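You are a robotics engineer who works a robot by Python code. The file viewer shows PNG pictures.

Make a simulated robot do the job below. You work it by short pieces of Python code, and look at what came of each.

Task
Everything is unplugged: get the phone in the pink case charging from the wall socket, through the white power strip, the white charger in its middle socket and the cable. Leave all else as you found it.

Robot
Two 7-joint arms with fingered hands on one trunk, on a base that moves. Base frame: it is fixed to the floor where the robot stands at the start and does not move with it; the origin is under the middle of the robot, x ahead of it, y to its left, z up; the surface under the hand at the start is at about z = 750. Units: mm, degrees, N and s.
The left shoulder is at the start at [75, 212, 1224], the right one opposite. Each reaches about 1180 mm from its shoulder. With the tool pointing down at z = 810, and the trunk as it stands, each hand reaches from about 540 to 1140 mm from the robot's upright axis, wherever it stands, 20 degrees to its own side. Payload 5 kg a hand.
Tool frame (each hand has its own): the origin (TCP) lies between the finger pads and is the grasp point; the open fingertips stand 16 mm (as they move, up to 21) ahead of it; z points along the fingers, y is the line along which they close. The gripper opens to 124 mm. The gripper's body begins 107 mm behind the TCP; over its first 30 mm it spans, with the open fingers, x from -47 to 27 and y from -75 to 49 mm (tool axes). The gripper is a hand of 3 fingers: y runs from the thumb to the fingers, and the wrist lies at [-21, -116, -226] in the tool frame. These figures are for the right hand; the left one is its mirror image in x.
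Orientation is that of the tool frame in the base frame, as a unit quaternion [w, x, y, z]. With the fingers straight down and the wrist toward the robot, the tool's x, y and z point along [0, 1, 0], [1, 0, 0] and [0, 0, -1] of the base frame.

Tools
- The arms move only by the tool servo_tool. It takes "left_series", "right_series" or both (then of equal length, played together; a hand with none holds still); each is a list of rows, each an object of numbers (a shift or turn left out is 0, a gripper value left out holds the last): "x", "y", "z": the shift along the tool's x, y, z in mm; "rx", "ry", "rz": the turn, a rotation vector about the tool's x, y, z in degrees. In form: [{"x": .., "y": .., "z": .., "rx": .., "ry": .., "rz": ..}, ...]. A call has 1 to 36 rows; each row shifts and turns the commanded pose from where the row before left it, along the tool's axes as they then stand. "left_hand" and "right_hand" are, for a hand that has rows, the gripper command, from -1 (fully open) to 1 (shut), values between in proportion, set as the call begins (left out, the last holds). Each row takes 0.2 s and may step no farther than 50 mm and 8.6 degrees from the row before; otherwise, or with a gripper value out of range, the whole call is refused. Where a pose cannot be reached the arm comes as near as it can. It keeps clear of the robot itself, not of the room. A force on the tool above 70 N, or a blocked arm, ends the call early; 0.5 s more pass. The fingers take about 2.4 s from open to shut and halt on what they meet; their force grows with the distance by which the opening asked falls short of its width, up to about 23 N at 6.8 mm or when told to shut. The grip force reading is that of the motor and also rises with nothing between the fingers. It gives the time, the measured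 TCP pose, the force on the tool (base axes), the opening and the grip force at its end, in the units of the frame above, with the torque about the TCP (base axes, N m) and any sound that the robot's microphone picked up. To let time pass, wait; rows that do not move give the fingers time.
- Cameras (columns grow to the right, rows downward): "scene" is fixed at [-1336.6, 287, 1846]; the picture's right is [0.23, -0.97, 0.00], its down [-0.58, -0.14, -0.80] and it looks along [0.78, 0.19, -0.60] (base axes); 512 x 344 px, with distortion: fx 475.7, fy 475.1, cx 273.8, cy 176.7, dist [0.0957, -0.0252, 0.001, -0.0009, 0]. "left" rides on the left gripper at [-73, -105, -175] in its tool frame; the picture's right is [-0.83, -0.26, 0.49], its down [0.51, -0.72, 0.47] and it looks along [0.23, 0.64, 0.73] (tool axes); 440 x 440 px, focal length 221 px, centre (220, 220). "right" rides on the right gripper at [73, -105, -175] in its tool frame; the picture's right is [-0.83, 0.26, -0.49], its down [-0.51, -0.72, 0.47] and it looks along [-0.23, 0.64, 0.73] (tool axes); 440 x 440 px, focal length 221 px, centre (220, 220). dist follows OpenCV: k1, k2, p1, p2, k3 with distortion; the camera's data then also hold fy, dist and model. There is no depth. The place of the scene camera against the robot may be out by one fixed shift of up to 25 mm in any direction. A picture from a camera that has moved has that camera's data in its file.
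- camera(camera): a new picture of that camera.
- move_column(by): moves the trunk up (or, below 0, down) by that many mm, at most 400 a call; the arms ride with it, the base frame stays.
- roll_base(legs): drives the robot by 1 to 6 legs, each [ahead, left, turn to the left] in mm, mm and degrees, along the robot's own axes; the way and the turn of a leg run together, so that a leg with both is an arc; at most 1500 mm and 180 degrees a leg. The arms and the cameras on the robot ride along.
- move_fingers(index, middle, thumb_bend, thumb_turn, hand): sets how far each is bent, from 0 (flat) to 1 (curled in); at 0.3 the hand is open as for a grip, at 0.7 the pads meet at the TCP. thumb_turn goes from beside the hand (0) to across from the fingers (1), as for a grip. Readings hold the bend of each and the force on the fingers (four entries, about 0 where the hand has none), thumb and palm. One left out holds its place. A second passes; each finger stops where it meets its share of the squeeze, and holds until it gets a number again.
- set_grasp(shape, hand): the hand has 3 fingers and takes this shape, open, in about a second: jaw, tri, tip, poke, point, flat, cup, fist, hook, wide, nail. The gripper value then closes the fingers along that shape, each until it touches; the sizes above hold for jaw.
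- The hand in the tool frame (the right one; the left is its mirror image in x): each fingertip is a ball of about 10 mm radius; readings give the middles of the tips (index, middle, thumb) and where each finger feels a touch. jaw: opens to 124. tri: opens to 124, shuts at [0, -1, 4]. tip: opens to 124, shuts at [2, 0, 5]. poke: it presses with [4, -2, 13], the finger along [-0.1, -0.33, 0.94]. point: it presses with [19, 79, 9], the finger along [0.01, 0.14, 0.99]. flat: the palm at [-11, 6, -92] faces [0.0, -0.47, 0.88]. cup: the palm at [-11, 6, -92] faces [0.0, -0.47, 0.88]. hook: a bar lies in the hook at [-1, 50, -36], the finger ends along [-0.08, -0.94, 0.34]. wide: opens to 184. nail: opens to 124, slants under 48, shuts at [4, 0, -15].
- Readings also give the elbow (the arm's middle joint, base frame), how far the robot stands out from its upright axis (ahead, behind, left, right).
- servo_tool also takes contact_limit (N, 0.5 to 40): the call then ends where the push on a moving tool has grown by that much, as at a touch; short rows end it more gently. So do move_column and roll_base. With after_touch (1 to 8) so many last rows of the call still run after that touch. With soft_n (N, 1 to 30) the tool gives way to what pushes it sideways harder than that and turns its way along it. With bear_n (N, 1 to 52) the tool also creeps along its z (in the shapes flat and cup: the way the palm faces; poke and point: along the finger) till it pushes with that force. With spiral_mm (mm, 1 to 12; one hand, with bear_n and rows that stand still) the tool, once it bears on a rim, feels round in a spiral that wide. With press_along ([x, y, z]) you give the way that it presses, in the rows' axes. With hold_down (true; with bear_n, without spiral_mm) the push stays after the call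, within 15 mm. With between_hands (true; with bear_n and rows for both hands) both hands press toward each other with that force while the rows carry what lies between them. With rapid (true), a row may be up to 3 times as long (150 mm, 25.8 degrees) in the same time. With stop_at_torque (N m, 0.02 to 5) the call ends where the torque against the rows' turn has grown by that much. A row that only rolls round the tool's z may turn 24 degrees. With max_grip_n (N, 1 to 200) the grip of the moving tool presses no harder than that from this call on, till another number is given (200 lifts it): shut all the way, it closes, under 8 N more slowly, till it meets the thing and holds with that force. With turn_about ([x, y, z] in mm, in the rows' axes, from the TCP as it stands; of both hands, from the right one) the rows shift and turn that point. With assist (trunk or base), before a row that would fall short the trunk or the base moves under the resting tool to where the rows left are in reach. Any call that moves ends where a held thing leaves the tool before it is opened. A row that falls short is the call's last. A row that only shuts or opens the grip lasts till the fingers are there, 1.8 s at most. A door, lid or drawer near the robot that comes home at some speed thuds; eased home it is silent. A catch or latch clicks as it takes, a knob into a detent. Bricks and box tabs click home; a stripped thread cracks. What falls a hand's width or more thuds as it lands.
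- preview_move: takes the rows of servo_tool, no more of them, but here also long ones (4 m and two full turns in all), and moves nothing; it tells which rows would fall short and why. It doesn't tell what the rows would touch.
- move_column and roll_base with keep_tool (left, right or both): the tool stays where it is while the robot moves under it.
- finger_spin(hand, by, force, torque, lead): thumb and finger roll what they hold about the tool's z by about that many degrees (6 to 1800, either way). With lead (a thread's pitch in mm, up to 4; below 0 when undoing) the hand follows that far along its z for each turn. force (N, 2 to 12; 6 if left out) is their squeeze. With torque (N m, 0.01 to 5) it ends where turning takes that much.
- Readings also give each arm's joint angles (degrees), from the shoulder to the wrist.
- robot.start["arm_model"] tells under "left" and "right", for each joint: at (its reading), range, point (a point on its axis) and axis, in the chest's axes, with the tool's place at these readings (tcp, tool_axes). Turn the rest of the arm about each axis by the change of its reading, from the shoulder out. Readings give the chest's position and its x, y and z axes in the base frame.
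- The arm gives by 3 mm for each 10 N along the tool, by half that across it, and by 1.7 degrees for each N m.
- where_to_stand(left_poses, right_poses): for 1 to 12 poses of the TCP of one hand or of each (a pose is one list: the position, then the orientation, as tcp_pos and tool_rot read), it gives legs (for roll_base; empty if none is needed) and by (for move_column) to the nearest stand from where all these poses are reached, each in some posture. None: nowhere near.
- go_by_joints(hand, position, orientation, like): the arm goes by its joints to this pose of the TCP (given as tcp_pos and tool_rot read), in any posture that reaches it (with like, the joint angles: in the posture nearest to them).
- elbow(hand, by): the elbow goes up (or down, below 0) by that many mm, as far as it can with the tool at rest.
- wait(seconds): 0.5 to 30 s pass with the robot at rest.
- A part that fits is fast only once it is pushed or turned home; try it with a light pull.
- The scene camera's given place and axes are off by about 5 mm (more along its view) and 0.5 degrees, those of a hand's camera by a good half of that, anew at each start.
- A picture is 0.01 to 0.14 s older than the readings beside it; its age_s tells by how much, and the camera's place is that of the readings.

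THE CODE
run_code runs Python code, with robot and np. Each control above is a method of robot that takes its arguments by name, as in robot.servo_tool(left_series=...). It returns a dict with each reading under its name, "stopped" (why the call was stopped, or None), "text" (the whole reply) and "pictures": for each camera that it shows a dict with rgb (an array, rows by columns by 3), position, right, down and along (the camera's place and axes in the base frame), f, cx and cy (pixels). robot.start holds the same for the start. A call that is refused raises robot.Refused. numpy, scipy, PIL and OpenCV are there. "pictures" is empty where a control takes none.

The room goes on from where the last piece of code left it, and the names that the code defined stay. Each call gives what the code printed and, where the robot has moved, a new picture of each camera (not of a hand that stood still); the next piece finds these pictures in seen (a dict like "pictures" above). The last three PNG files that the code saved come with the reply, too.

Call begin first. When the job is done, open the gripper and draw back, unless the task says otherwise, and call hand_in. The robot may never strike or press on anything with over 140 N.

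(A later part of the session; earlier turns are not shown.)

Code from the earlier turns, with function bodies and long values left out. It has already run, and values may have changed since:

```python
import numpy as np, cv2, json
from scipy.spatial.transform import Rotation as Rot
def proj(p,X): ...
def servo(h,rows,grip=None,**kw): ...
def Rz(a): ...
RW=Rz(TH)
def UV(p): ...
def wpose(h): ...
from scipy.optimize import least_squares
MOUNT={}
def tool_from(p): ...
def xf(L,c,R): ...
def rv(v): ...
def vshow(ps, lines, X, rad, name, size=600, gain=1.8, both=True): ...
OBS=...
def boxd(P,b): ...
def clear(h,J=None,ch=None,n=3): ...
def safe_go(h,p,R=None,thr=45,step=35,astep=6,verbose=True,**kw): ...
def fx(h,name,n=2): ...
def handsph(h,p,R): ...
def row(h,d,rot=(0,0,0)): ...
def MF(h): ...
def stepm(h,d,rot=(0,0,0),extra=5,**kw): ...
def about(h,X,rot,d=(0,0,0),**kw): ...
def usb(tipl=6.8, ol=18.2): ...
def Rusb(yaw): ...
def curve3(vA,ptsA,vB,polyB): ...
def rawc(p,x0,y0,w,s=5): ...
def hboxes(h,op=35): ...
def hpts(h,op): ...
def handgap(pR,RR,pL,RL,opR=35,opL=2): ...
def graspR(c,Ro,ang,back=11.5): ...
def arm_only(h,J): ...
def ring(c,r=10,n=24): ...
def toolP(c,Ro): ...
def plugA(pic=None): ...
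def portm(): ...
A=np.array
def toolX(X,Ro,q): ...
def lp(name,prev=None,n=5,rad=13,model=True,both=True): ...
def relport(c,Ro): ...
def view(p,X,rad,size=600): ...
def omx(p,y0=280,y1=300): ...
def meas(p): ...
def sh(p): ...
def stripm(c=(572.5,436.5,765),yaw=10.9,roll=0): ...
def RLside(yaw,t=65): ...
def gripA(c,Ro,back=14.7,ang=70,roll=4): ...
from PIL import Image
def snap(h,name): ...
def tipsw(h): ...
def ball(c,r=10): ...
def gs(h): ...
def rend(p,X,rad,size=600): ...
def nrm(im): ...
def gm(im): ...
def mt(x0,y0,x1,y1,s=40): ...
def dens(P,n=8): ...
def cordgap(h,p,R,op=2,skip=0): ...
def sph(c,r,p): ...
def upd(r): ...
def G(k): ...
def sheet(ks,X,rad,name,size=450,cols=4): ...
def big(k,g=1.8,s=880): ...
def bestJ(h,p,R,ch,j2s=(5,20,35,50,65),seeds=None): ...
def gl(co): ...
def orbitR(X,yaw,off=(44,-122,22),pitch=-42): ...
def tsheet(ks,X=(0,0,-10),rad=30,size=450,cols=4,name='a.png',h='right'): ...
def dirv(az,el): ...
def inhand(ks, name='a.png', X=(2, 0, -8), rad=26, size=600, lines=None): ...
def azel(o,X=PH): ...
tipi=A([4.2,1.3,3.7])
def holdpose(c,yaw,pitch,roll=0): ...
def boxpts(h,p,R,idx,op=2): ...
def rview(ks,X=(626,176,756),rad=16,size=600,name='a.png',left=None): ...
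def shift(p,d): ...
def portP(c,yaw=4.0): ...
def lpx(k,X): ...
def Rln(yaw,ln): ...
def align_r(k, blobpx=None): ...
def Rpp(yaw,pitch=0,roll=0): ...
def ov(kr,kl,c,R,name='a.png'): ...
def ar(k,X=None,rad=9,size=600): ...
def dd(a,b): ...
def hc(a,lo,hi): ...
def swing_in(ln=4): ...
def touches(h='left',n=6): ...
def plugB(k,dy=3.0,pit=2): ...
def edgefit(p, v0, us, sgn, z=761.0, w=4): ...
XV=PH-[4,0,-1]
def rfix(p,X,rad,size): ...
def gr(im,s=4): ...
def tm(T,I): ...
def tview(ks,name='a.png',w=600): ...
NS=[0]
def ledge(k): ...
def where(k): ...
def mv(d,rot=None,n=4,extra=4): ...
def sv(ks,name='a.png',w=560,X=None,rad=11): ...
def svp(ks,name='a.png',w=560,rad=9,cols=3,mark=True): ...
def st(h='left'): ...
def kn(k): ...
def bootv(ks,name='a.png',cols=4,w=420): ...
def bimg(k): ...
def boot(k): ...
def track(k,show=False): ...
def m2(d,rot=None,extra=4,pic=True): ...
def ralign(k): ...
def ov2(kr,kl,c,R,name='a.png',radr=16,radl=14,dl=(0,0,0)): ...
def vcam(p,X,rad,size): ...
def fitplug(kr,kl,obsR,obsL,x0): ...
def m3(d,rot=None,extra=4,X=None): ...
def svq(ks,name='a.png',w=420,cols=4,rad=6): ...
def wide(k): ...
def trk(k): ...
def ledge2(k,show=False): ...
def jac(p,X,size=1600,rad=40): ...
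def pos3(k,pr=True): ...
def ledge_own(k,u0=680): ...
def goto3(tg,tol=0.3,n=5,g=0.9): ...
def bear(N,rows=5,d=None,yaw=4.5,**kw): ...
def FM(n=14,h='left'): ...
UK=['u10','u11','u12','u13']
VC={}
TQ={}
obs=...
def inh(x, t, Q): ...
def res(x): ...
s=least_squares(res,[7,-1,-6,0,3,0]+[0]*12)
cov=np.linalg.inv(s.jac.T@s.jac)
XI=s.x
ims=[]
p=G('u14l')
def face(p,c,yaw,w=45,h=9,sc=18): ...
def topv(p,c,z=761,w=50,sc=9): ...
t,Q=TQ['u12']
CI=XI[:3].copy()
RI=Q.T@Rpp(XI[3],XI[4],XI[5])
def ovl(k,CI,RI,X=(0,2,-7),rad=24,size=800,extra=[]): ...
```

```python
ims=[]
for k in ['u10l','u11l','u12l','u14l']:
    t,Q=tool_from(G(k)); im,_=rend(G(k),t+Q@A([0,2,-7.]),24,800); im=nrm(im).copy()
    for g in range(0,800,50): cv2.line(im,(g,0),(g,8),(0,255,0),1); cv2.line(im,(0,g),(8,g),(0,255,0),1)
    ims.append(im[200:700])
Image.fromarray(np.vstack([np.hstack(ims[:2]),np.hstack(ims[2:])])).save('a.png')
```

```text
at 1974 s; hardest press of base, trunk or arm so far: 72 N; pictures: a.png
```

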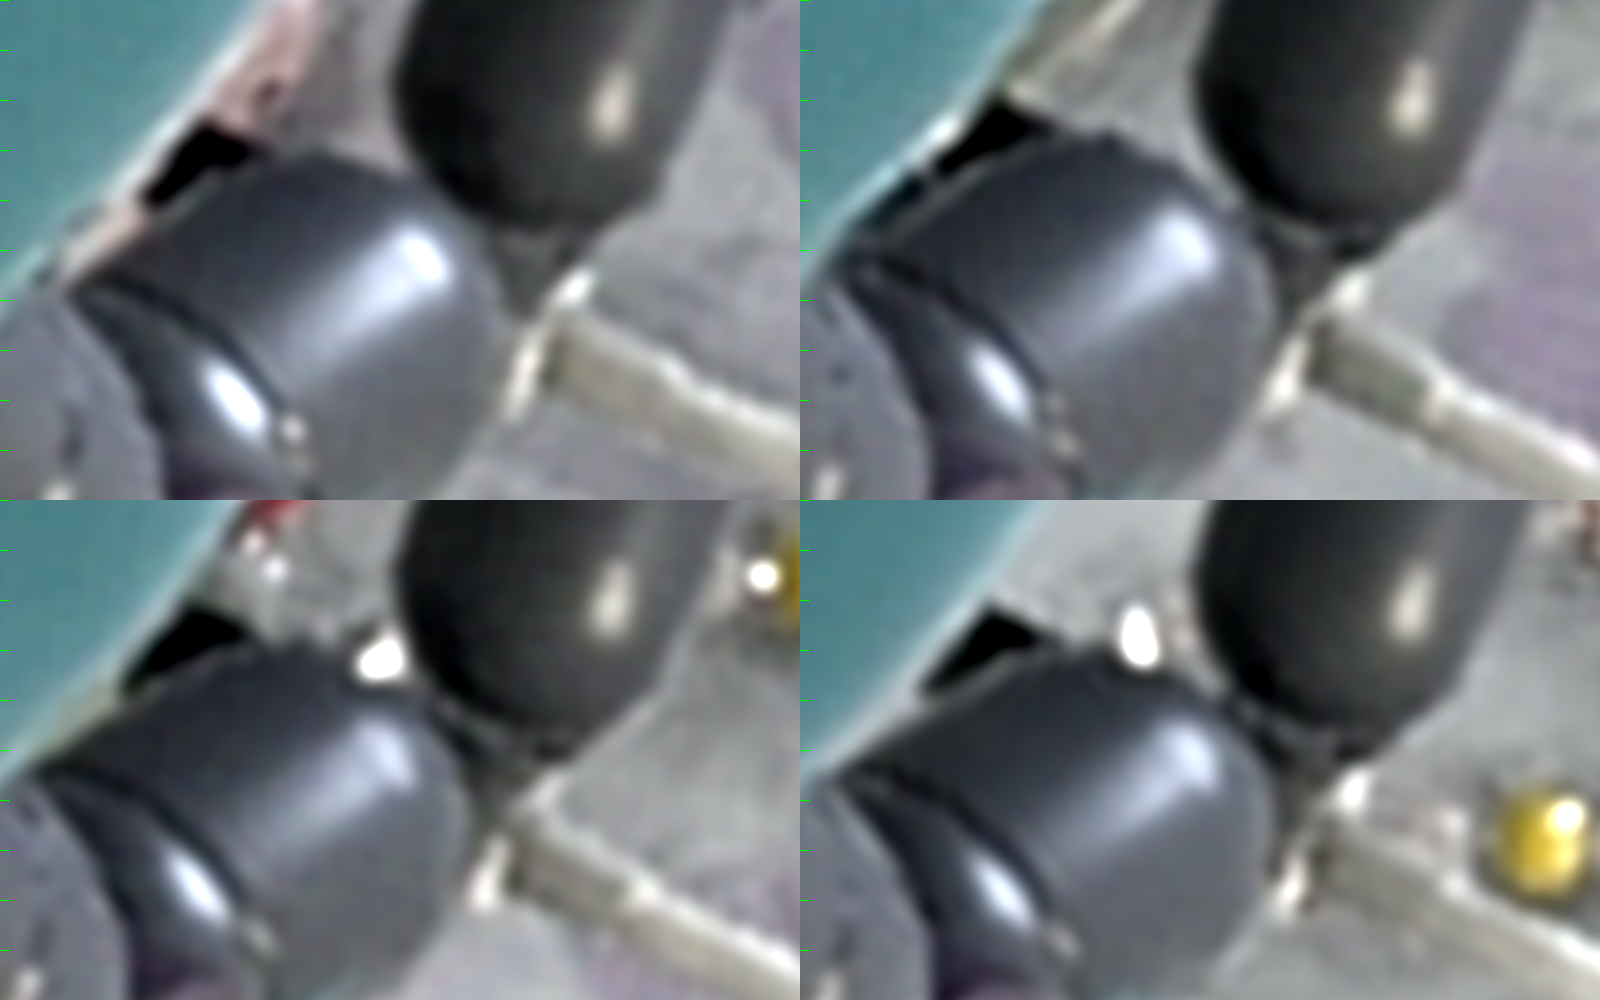

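```python
t,Q=tool_from(G('u14l')); VL=vcam(G('u14l'),t+Q@A([0,2,-7.]),24,800); TQL=(t,Q)
obsL=[((-4.0,0,7),(193,301),3),((4.0,0,7),(123,391),4),((0,0,-26.7),(637,603),4),((0,0,-18.2),(524,538),4)]
def res(x):
    r=[]
    for i,k in enumerate(UK[1:]):
        t,Q=TQ[k]; c,R=inh(x,t+x[6+3*i:9+3*i]+x[15:18],Q)
        for s,px,sg in obs[k]: r+=list((proj(VC[k],(c+R@A(s,float))[None]@RW.T)[0]-px)/sg)
    c,R=inh(x,*TQL)
    for s,px,sg in obsL: r+=list((proj(VL,(c+R@A(s,float))[None]@RW.T)[0]-px)/sg)
    return A(r+list(x[6:15]/0.7)+list(x[15:18]/2.)+[(x[2]+6.8)/0.7,x[5]/6])
s=least_squares(res,[7,-1,-6,0,3,0]+[0]*12,loss='soft_l1'); cov=np.linalg.inv(s.jac.T@s.jac); print(s.x.round(1),np.sqrt(np.diag(cov))[:6].round(1)); print(s.fun.round(1)); XI=s.x
CI=XI[:3].copy(); RI=TQL[1].T@Rpp(XI[3],XI[4],XI[5])
Rt=Rpp(5.0,0.5,0)@RI.T; print(Rt.round(3), Rot.from_matrix(Rt@wpose('left')[1].T).as_rotvec(degrees=True).round(1))
PORT=A([633.5,180.4,756.]); tipT=CI+RI[:,2]*7
def hand_for(tip): return A(tip)-Rt@tipT
print(hand_for(PORT), tipT)
```

```text
[ 8.  -1.6 -6.8  3.6  4.1 -1.8  0.  -1.7  0.7 -0.2  0.4 -0.1  0.1  0.2 -0.3  0.1 -1.5  0.8] [0.3 0.4 0.6 0.6 0.3 1.7]
[ 1.   0.5 -0.7 -0.3 -1.3 -0.2 -0.2 -0.3  0.2  0.2 -1.6 -0.2  1.4  0.1 -0.2  0.2  0.3  0.5 -4.4 -0.4  1.4 -0.2 -0.8  0.2  0.5 -1.5  0.9 -0.1 -0.3 -0.4  0.4
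  0.6 -2.6 -0.1  0.  -2.4  1.  -0.2  0.6 -0.1  0.2  0.2 -0.5  0.  -0.7  0.4  0.  -0.3]
[[ 0.99  0.13 -0.1 ]
 [ 0.13 -0.99 -0.03]
 [-0.1   0.02 -0.99]] [1.5 3.8 1.5]
[618.15 176.94 750.05] [14.98 -1.27 -7.57]
at 1974 s; hardest press of base, trunk or arm so far: 72 N; pictures: none, as the robot has not moved
```

```python
fx('right','u15',8)
Rt=rv([1.5,3.8,2.0])@wpose('left')[1]
pT=hand_for(PORT-Rz(5.9)@A([10,0,0]))
ok=safe_go('left',pT+A([0,-8,45]),Rt,thr=-15,step=15,astep=3,contact_limit=4)
ok=safe_go('left',pT+A([0,0,6]),Rt,thr=-15,step=12,astep=3,contact_limit=3)
p,R=wpose('left'); F=stepm('left',pT-p+A([0,0,1.0]),extra=4)
fx('right','u16',8); fx('left','u16l',8); st()
Image.fromarray(np.hstack([nrm(rfix(G(k),XV+A([-10,0,0]),40,900)) for k in ['u15','u16']])).save('a.png')
Image.fromarray(ovl('u16l',CI,RI)).save('b.png')
```

```text
left uvz [608.47 166.98 796.1 ] F [ 0.36 -0.46  0.  ] M [-0.01, -0.01, 0.0] w 0.9 g 11.8 stop: None
    err [ 0.24 -0.79  1.04] [ 0.18  0.21 -0.12] J [88.1, 49.2, -92.9, 89.5, 112.1, -48.3, -56.7] elbow [ 313.53  547.56 1170.  ]
    clear [(47, 'arc', 'fore'), (102, 'phone', 'hand'), (112, 'table', 'hand')] worst arm 47 arm-arm (51, 'hand', 'hand')
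left uvz [608.42 175.74 755.5 ] F [-1.03  0.38  0.5 ] M [0.01, -0.0, 0.02] w 0.9 g 11.7 stop: None
    err [ 0.19 -0.02 -0.56] [-0.3   0.03 -0.09] J [84.9, 48.3, -92.5, 86.1, 113.4, -47.0, -61.3] elbow [ 310.48  544.53 1154.2 ]
    clear [(9, 'arc', 'fore'), (62, 'phone', 'hand'), (71, 'table', 'hand')] worst arm 9 arm-arm (44, 'hand', 'hand')
[608.1  176.61 752.1 ] F [ 0.09 -0.15  0.22] M [-0.01, -0.02, -0.01] 0.9  
  w 0.9 grip None {'gripper_force': 11.7, 'bend': [0.75, 1.0, 0.51, 1.0], 'finger forces': [11.2, 0.1, 0.0, 0.0, 13.8, 0.1], 'fingertips': [[-6.5, 9.5, -13.8], [12.2, -2.3, -71.4], [-2.6, -13.4, -15.2]], 'touch': [[-0.2, 2.8, -5.8], None, [-0.5, -7.1, -6.7]]}
at 1984 s; hardest press of base, trunk or arm so far: 72 N; pictures: scene, left, a.png, b.png
```

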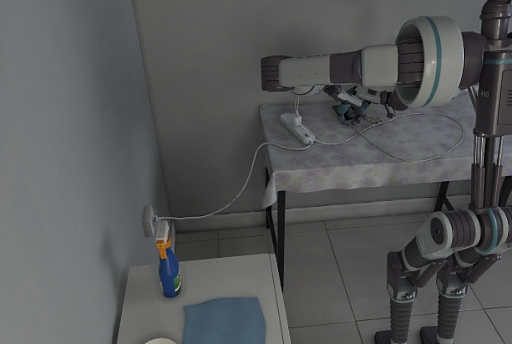

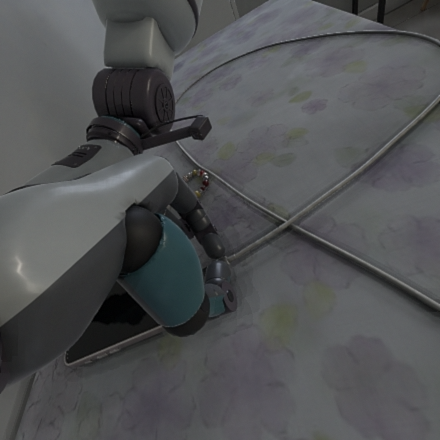

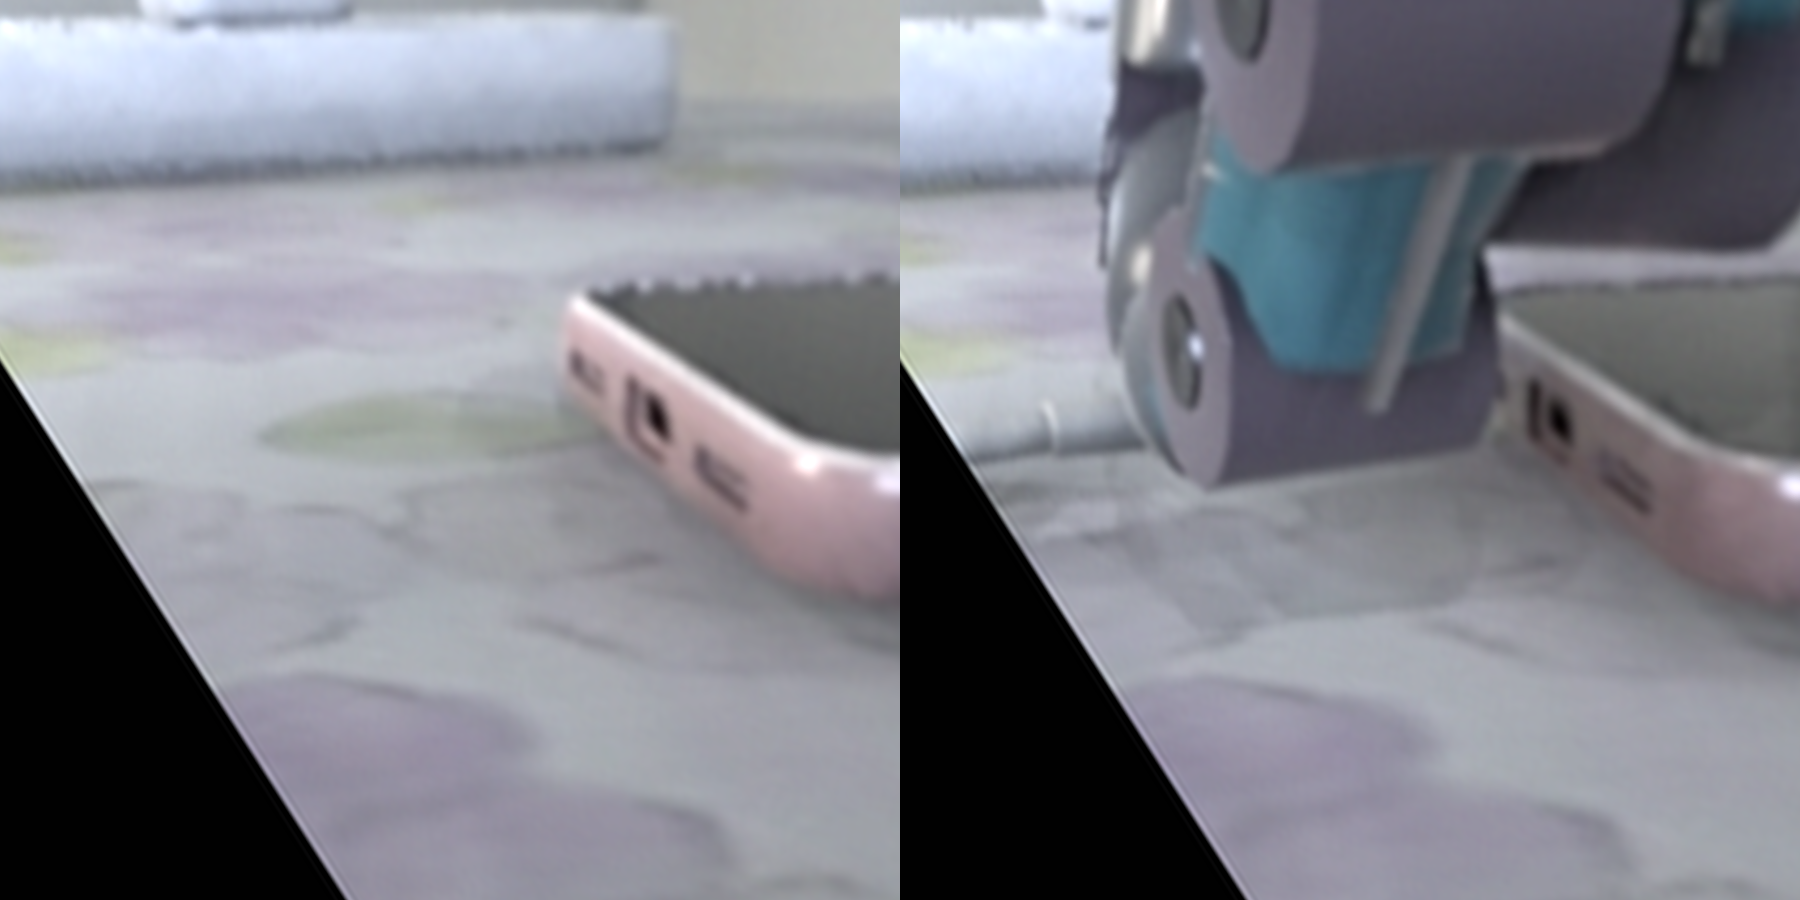

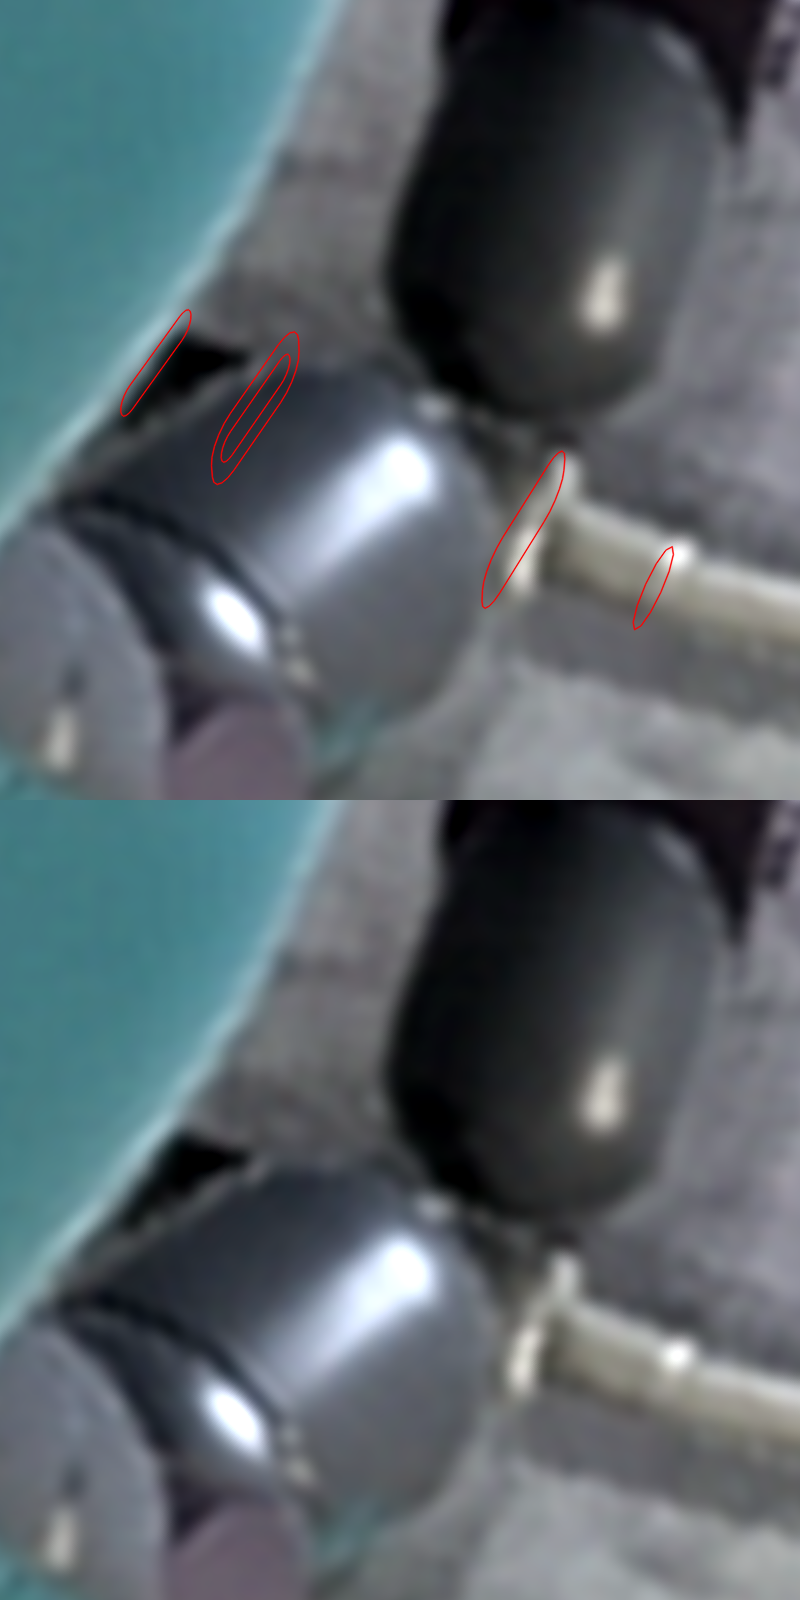

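```python
pR,RR=wpose('right'); pL,RLf=wpose('left'); print(tipi, pR+RR@tipi, tipsw('right') )
for c,yw,pt,rl in [((752,178),65,-46,-9),((772,194.5),70,-46,-9),((772,194.5),72,-46,-9),((770,194.5),73,-46,-9),((770,194.5),73,-47,-11)]:
    p,R=holdpose(c,yw,pt,rl); cam_=p+R@MOUNT['right'][0]; P,r=handsph('right',p,R)
    print(c,yw,p.round(),'cam',cam_.round(),'gap',handgap(p,R,pL+A([12,1,0]),RLf)[0].round(),{n:int((boxd(P,b)-r).min()) for n,b in OBS.items() if (boxd(P,b)-r).min()<60})
    Xc=(MOUNT['right'][1].T@R.T@(PORT-cam_)); print('   pix',(220+220.8*Xc[:2]/Xc[2]).round(),'dist',np.linalg.norm(PORT-cam_).round())
print(clear('right'))
```

```text
[4.2 1.3 3.7] [752.05 178.11 765.37] [array([754.88, 182.93, 768.25]), array([769.26, 172.59, 773.42]), array([724.15, 143.3 , 797.07])]
(752, 178) 65 [754. 173. 774.] cam [595.  26. 807.] gap 1.0 {'table': 7, 'phone': -2}
   pix [ 93. 211.] dist 167.0
(772, 194.5) 70 [774. 190. 774.] cam [629.  30. 807.] gap 12.0 {'table': 7, 'bwall': 38, 'phone': -2}
   pix [ 59. 195.] dist 159.0
(772, 194.5) 72 [775. 190. 774.] cam [635.  25. 807.] gap 14.0 {'table': 7, 'bwall': 37, 'phone': -2}
   pix [ 60. 192.] dist 164.0
(770, 194.5) 73 [773. 190. 774.] cam [636.  23. 807.] gap 14.0 {'table': 7, 'bwall': 38, 'phone': -2}
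   pix [ 64. 193.] dist 166.0
(770, 194.5) 73 [773. 190. 774.] cam [635.  22. 801.] gap 10.0 {'table': 6, 'bwall': 40, 'phone': -3}
   pix [ 69. 186.] dist 165.0
[(20, 'table', 'cam'), (43, 'phone', 'hand'), (80, 'bwall', 'hand')]
at 1984 s; hardest press of base, trunk or arm so far: 72 N; pictures: none, as the robot has not moved
```

```python
r=servo('right',[row('right',(0,0,3))]*5+[{}]*3); print(wpose('right')[0],MF('right'),r['stopped'])
p,R=holdpose((770,194.5),73,-46,-9)
safe_go('right',p+A([0,0,6]),R,thr=10,step=8,astep=2.5,contact_limit=4)
fx('right','u17',4); print(UV(G('u17')['position']), tipsw('right'))
Image.fromarray(nrm(rend(G('u17'),(625,180,757),40,900)[0])).save('a.png')
```

```text
[755.17 172.16 771.5 ] [0.36 0.46 1.64] None
right uvz [772.   193.01 778.4 ] F [ 0.35  0.08 -0.2 ] M [0.01, 0.01, 0.03] w 39.3 g 0.0 stop: None
    err [-0.68  3.06 -1.37] [ 0.29  0.29 -0.07] J [89.7, 11.4, -116.9, 53.0, 47.2, 37.9, 25.0] elbow [ 442.03 -278.55 1115.6 ]
    clear [(35, 'table', 'cam'), (47, 'bwall', 'hand'), (47, 'phone', 'hand')] worst arm 35 arm-arm (51, 'hand', 'hand')
[635.5   24.74 811.48] [array([769.54, 197.45, 775.13]), array([786.65, 191.69, 783.51]), array([746.79, 159.73, 808.66])]
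at 1991 s; hardest press of base, trunk or arm so far: 72 N; pictures: scene, right, a.png
```

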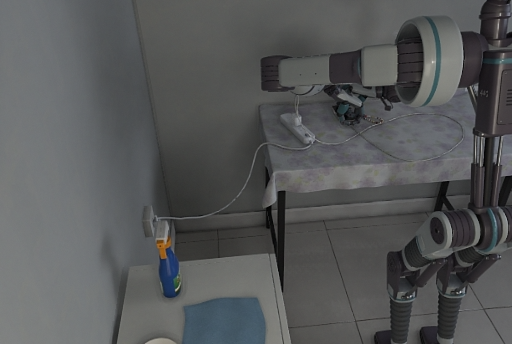

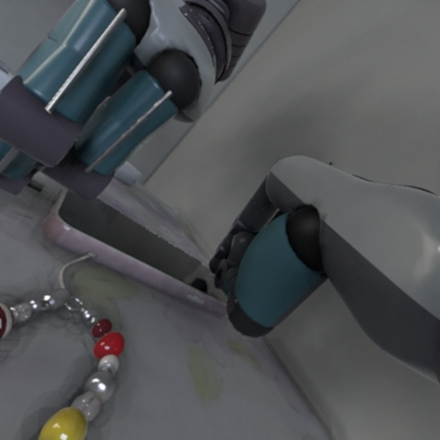

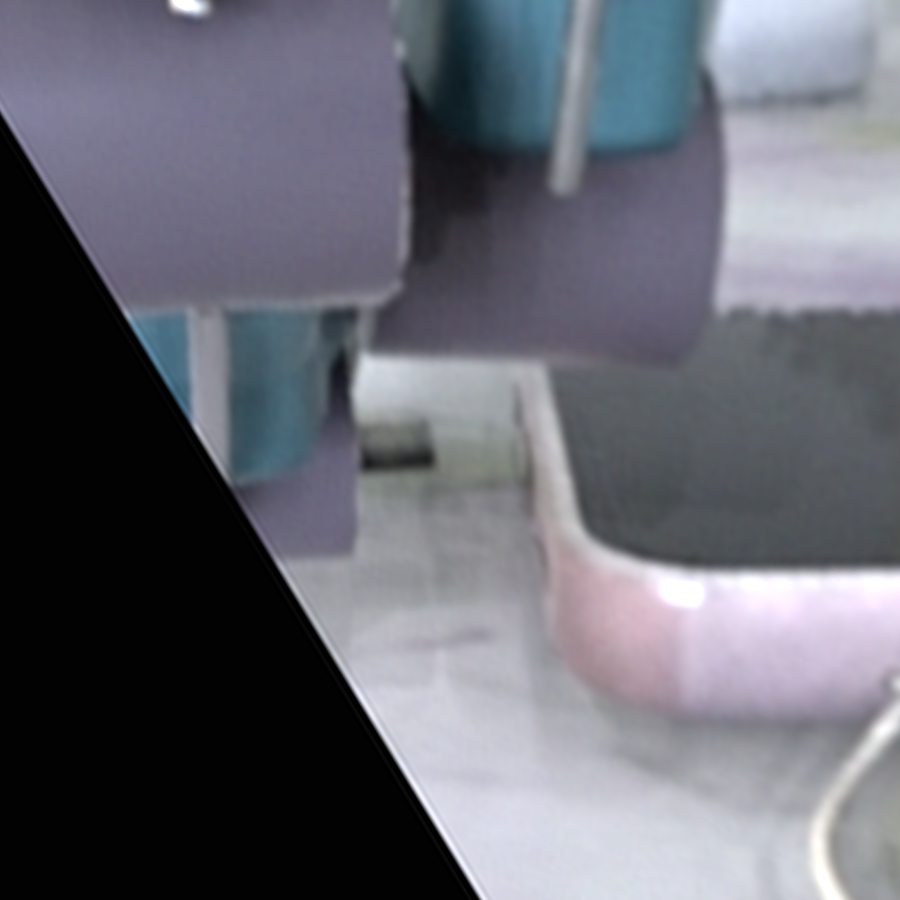

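```python
tp=tipsw('right')[0]
F=about('right',tp,(0,0,-2.5),(0,-3,0),extra=3)
r=servo('right',[row('right',(0,0,-1.5))]*7,contact_limit=3); print(r['stopped'],wpose('right')[0])
p,R=wpose('right'); pa=(R.T@A([0,0,-1.])).tolist()
r=servo('right',[{}]*12,bear_n=15,press_along=pa,hold_down=True); print(r['stopped'],MF('right'),wpose('right')[0],tipsw('right')[0])
r=upd(robot.wait(seconds=1.5)); print(MF('right'),MF('left'))
fx('right','u18',8); fx('left','u18l',6); print(UV(G('u18')['position']),ledge_own('u18l'))
Image.fromarray(nrm(rend(G('u18'),(627,180,757),20,1000)[0])).save('a.png')
```

```text
[771.87 188.36 778.7 ] F [0.4  0.09 0.31] M [-0.01, -0.02, 0.0] 39.3  
stopped in row 7 (right hand): the force on the tool changed by as much as was asked; the commanded pose now lies on the row's line, as far along as the tool got [772.19 186.64 772.3 ]
None [-1.29 -2.14 12.51] [770.89 187.45 769.5 ] [769.81 195.22 768.14]
[-1.62 -2.49 14.42] [ 0.15 -0.    0.24]
[627.48  25.26 801.82] (np.float64(215.02), np.float64(5.15), np.float64(0.05))
at 1998 s; hardest press of base, trunk or arm so far: 72 N; pictures: scene, right, a.png
```

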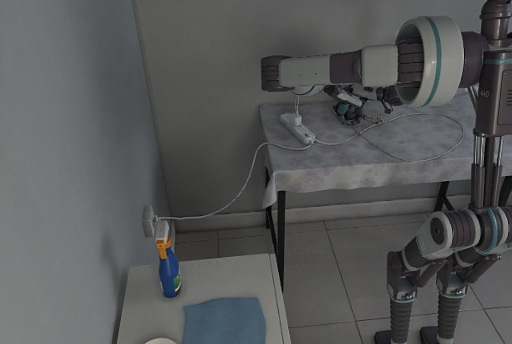

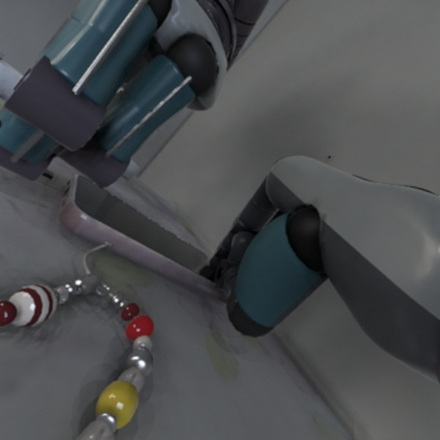

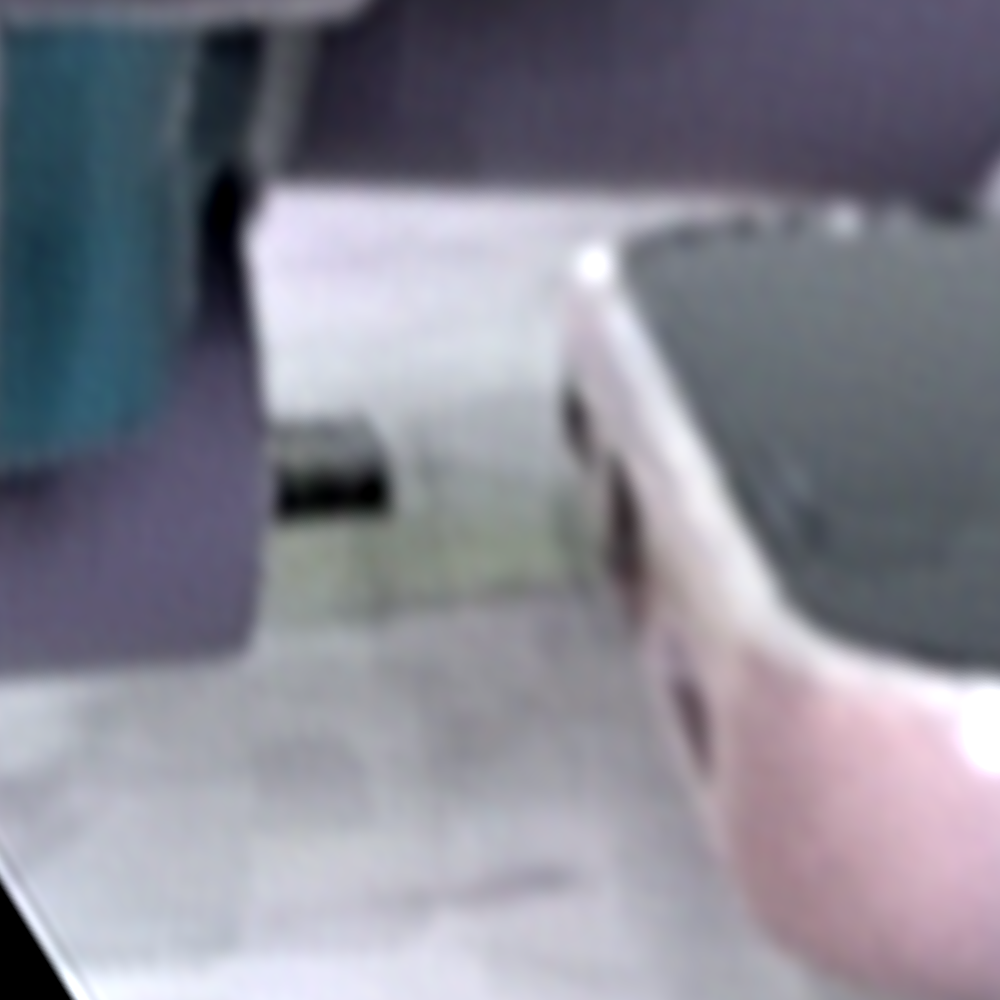

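```python
REF=G('u18'); XV=A([627,180,757.])
def wide(k): return gr(rfix(G(k),XV,32,1600))  # 25 px/mm, offset 300 against the picture just seen
W0=wide('u18'); PB=(880,640,1110,1110); SB=(590,690,715,840); KB=(330,520,600,990)
RL=G('u18l'); tL,QL=tool_from(RL); XL=tL+QL@A([12,2,-7.])
def lwin(k):
    q=dict(RL); q['rgb']=G(k)['rgb']; return rend(q,XL,16,640)[0]   # 20 px/mm
Image.fromarray(np.hstack([nrm(lwin('u18l')),nrm(lwin('u16l'))])).save('a.png')
VR=vcam(REF,XV,32,1600); VLw=vcam(RL,XL,16,640); L0=ledge2('u18l'); print(L0)
def jv(vc,X,sc): return A([(proj(vc,(A(X)+e)[None]@RW.T)[0]-proj(vc,A(X,float)[None]@RW.T)[0])/sc for e in np.eye(3)]).T
JR=jv(VR,(632,180,756),25); JL=jv(VLw,XL,20); print(JR.round(2),JL.round(2))
print(proj(VLw,A([tL+QL@(CI+RI@A([-4,0,7.]))])@RW.T), tL+QL@tipT)
```

```text
(np.float64(215.040955737247), np.float64(5.136017469725269), np.float64(0.048444175939323486))
[[ 1.   -0.03  0.01]
 [ 0.   -0.28 -0.96]] [[-0.78 -0.63  0.  ]
 [-0.5   0.63 -0.6 ]]
[[278.86 284.69]] [622.1  179.88 756.84]
at 1998 s; hardest press of base, trunk or arm so far: 72 N; pictures: a.png
```

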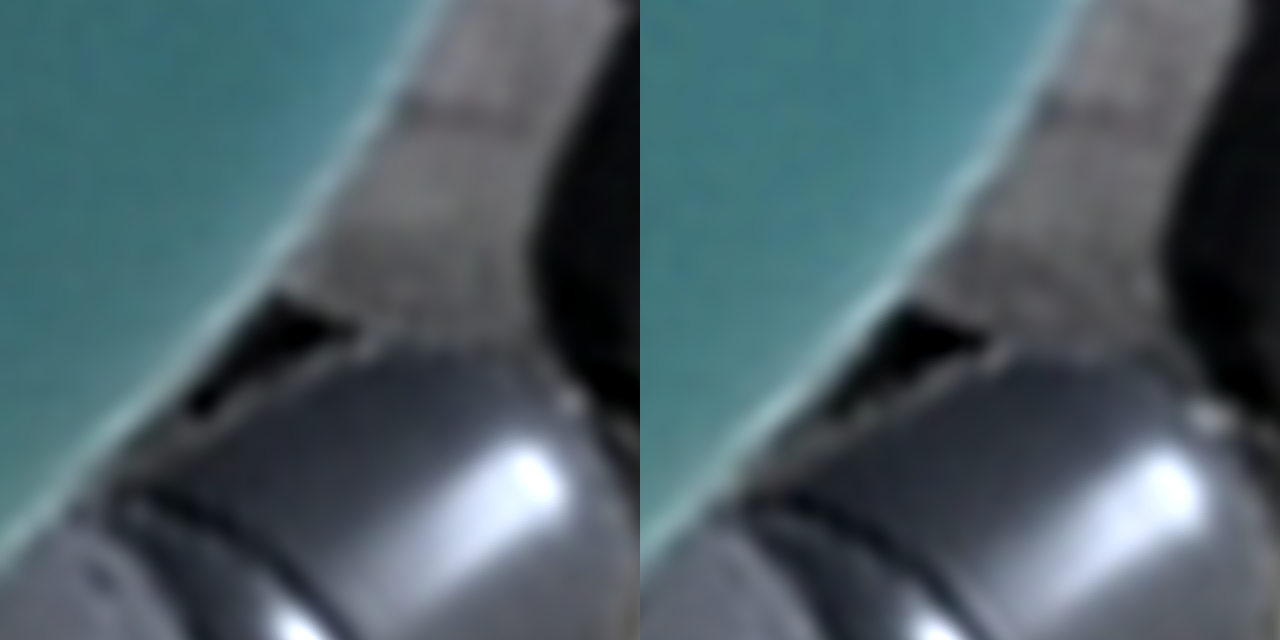

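```python
LW0=gr(lwin('u18l')); CB=(235,275,345,345)
TK={}
def trk(k):
    I=wide(k); out=[]
    for (x0,y0,x1,y1),m in ((PB,120),(SB,330),(KB,400)):
        T_=W0[y0:y1,x0:x1]; S=cv2.copyMakeBorder(I,m,m,m,m,cv2.BORDER_REPLICATE)[y0:y1+2*m,x0:x1+2*m]
        if m==330 and len(TK)>0: pass
        i,j,c=tm(T_,S); out.append((A([i-m,j-m])/25.,c))
    TK[k]=out; return out
def gauge(k,pr=True):
    o=trk(k); e=ledge2(k+'l'); kn_=(o[2][0]-o[0][0]*1.3)/1.33; sh=o[1][0]-o[0][0]
    # shell picture position against the recess centre (mm, right/down); the knuckle stands in where the shell is merged
    use=sh if (o[1][1]>0.8 and np.linalg.norm(sh-kn_)<1.5) else kn_
    img=A([377-628,467-545])/25.+use
    lv=1.0-0.4-(e[0]-L0[0])          # side - 0.5*up, from the left picture
    yw=np.radians(5.15); ax=A([np.cos(yw),np.sin(yw),0]); sd=A([-np.sin(yw),np.cos(yw),0])
    X=np.linalg.solve(np.vstack([JR@np.c_[ax,sd,[0,0,1.]],[0,1,-0.47]]),[img[0],img[1],lv])
    if pr: print('      %s tip along/side/up'%k,X.round(2),'shell',sh.round(2),'knuckle',kn_.round(2),'phone',o[0][0].round(2),'cc',[round(x[1],2) for x in o],'yaw',round(e[1],1))
    GA[k]=X; return X
GA={}
def pics():
    NS[0]+=1; k='m%d'%NS[0]; fx('right',k,4); fx('left',k+'l',3); gauge(k); return k
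def m3(d,rot=None,extra=4,X=None):
    F=stepm('left',d,extra=extra) if rot is None else about('left',PORT if X is None else X,rot,d,extra=extra)
    return F,pics()
def goto3(tg,tol=0.3,n=5,g=0.9):
    k='m%d'%NS[0]; X=GA[k]
    for i in range(n):
        e=A(tg)-X
        if max(abs(e[1]),abs(e[2])*1.2)<tol and abs(e[0])<0.8: break
        F,k=m3(Rz(5.15)@(e*g),extra=3); X=GA[k]
        if np.linalg.norm(F)>2.5: break
    return k
def svq(ks,name='a.png',w=420,cols=4,rad=7):
    top=[];bot=[]
    for k in ks:
        ph=TK[k][0][0]; I=rfix(G(k),XV,32,1600); n=int(2*rad*25); x0=int(928-50+ph[0]*25-n/2); y0=int(845+ph[1]*25-n/2)
        im=nrm(cv2.resize(I[y0:y0+n,x0:x0+n],(w,w),interpolation=cv2.INTER_CUBIC)).copy()
        for g in range(-rad,rad+1):
            q=int(w/2+g*w/2/rad); cv2.line(im,(q,0),(q,8),(0,255,0),1); cv2.line(im,(w-8,q),(w,q),(0,255,0),1)
        cv2.drawMarker(im,(int(w/2+2*w/2/rad),w//2),(0,255,0),cv2.MARKER_CROSS,8,1); cv2.putText(im,k,(15,28),0,0.6,(255,255,0),2); top.append(im)
        bot.append(nrm(cv2.resize(lwin(k+'l')[20:500,80:560],(w,w),interpolation=cv2.INTER_CUBIC)))
    Image.fromarray(np.vstack([np.hstack(top),np.hstack(bot)])).save(name)
k=pics(); k=goto3((-4,0,0),n=2); k1=k; k=goto3((-1.8,0,0),n=4); svq([k1,k],w=700)
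```

```text
m85 tip along/side/up [-9.92  1.97  2.93] shell [0. 0.] knuckle [0. 0.] phone [0. 0.] cc [1.0, 1.0, 0.99] yaw 5.1
[613.1  174.86 749.2 ] F [-0.21 -0.13 -0.1 ] M [0.02, -0.02, 0.0] 0.9  
      m86 tip along/side/up [-5.1   0.11  0.95] shell [5.24 2.72] knuckle [4.97 2.3 ] phone [-0.04 -0.2 ] cc [0.89, 0.78, 0.88] yaw 5.2
[613.89 174.67 747.5 ] F [ 0.06  0.15 -0.02] M [-0.05, 0.01, 0.01] 1.0  
      m87 tip along/side/up [-3.99  0.51  0.4 ] shell [2.32 9.96] knuckle [6.02 2.69] phone [-0.04 -0.04] cc [0.84, 0.78, 0.83] yaw 5.2
[616.59 174.2  747.7 ] F [-0.18 -0.01 -0.18] M [0.0, 0.01, 0.0] 1.0  
      m88 tip along/side/up [-2.09 -0.39 -0.13] shell [ 4.92 11.32] knuckle [8.01 3.41] phone [-0.04 -0.04] cc [0.78, 0.8, 0.72] yaw 5.2
[616.69 174.16 747.7 ] F [-0.04  0.2  -0.06] M [-0.0, -0.01, 0.02] 1.0  
      m89 tip along/side/up [-2.07 -0.43 -0.18] shell [ 4.96 11.28] knuckle [8.03 3.47] phone [ 0.   -0.04] cc [0.77, 0.78, 0.73] yaw 5.2
[616.87 174.09 747.4 ] F [ 0.01 -0.26  0.68] M [0.0, 0.01, 0.02] 0.9  
      m90 tip along/side/up [-0.87  0.05  0.6 ] shell [ 6.32 10.6 ] knuckle [9.18 2.56] phone [ 0.24 -0.4 ] cc [0.72, 0.81, 0.63] yaw 5.4
[615.38 175.82 746.5 ] F [ 0.46  0.14 -0.26] M [-0.04, 0.01, 0.03] 0.9  
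      m91 tip along/side/up [-2.16  0.35 -0.2 ] shell [ 4.76 11.36] knuckle [7.86 3.27] phone [ 0.24 -0.36] cc [0.77, 0.79, 0.69] yaw 5.4
at 2004 s; hardest press of base, trunk or arm so far: 72 N; pictures: scene, left, a.png
```

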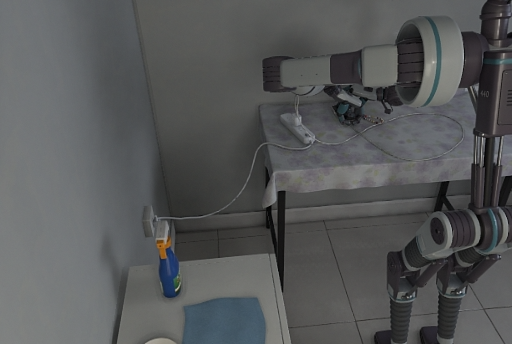

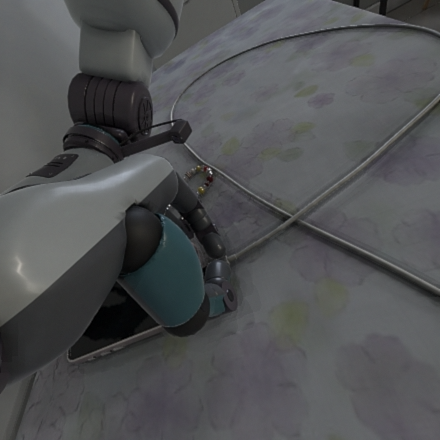

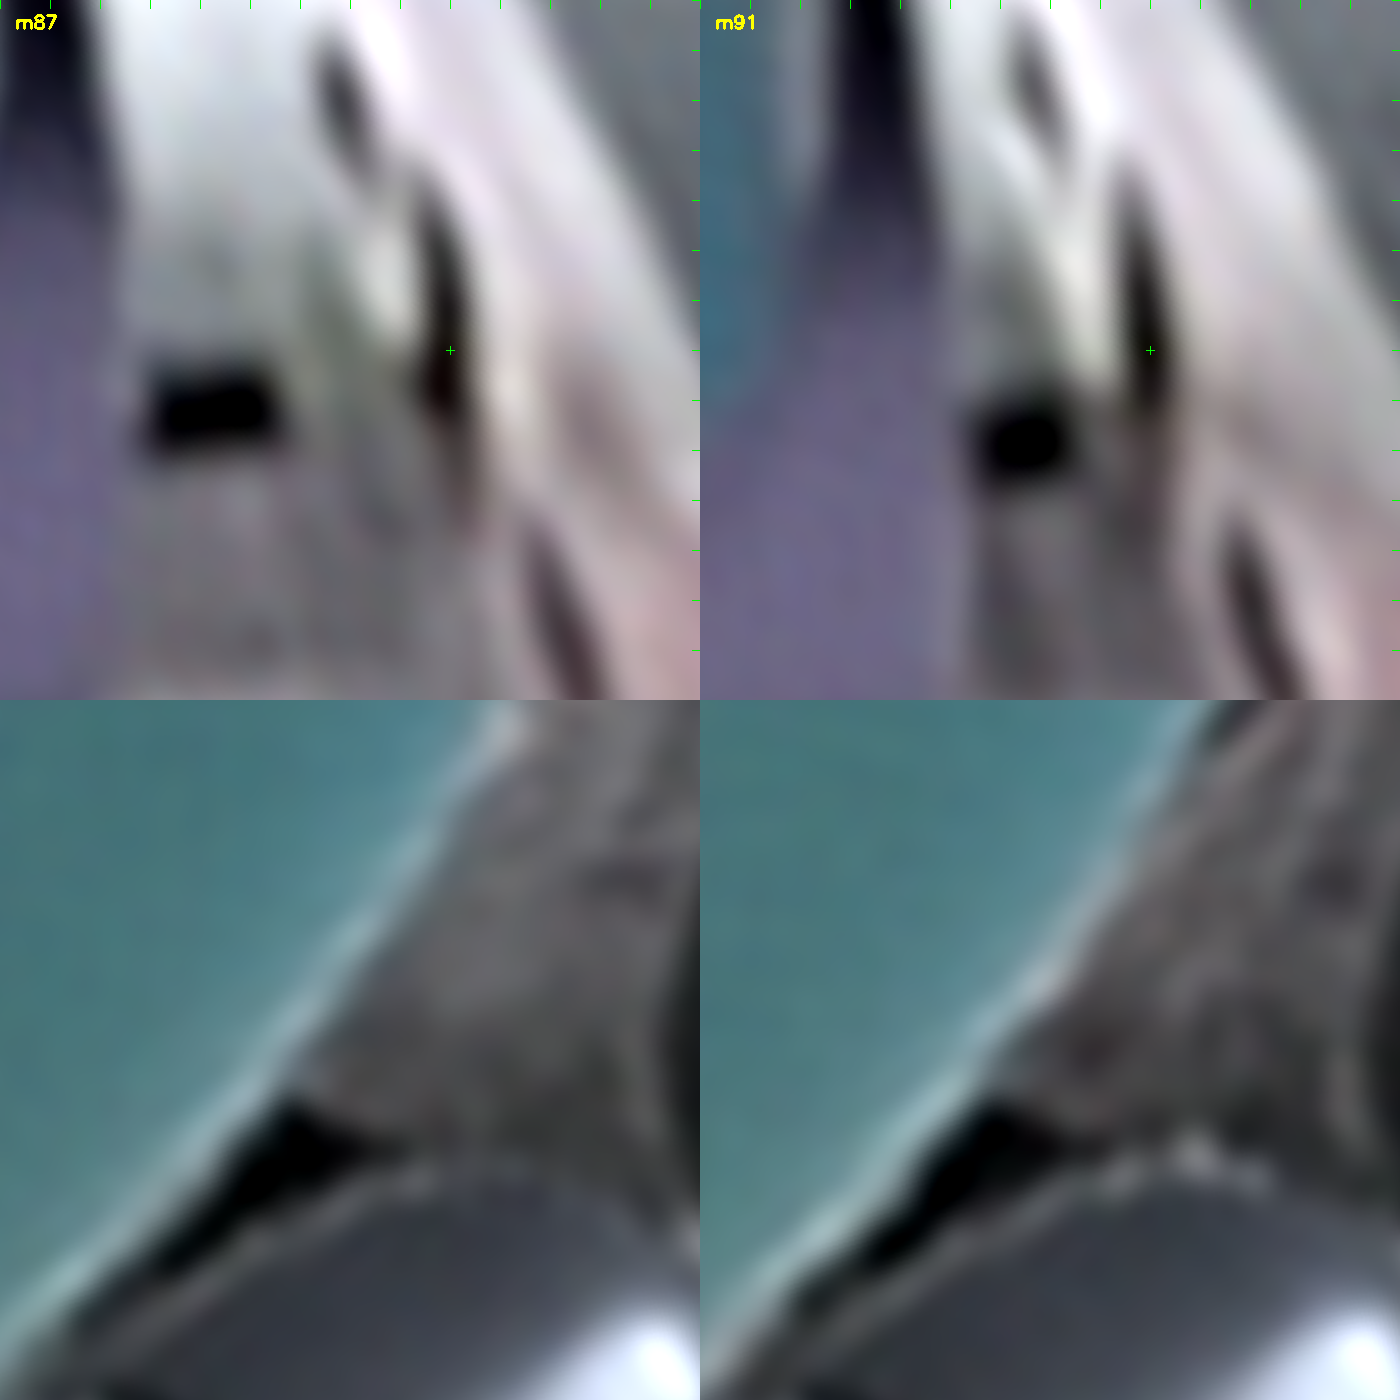

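```python
def band(k,pr=True):
    ph=TK[k][0][0]; I=rfix(G(k),XV,32,1600).mean(2); cx=928+ph[0]*25; cy=845+ph[1]*25
    x0=int(cx-130); y0=int(cy-30); S=I[y0:y0+150,x0:x0+112]; lo=S.min(); j,i=np.unravel_index(S.argmin(),S.shape)
    col=S[:,max(0,i-6):i+7].mean(1); bg=np.median(col[min(j+35,140):min(j+60,150)]); th=(col[j]+bg)/2; yb=j+np.argmax(col[j:]>th)
    rw=I[y0+j-4:y0+j+5,x0:x0+200].mean(0); xr=i+np.argmax(rw[i:]>(rw[i]+bg)/2)
    out=A([x0+xr-cx,y0+yb-cy])/25.
    if pr: print('      ',k,'band right end, bottom vs recess centre',out.round(2))
    return out
for k in ['m87','m88','m89','m90','m91']: band(k)
svq(['m88','m89','m90','m91'])
```

```text
m87 band right end, bottom vs recess centre [-3.36  2.  ]
       m88 band right end, bottom vs recess centre [-1.6   3.04]
       m89 band right end, bottom vs recess centre [-1.36  3.04]
       m90 band right end, bottom vs recess centre [0.32 1.92]
       m91 band right end, bottom vs recess centre [-1.56  2.64]
at 2004 s; hardest press of base, trunk or arm so far: 72 N; pictures: a.png
```

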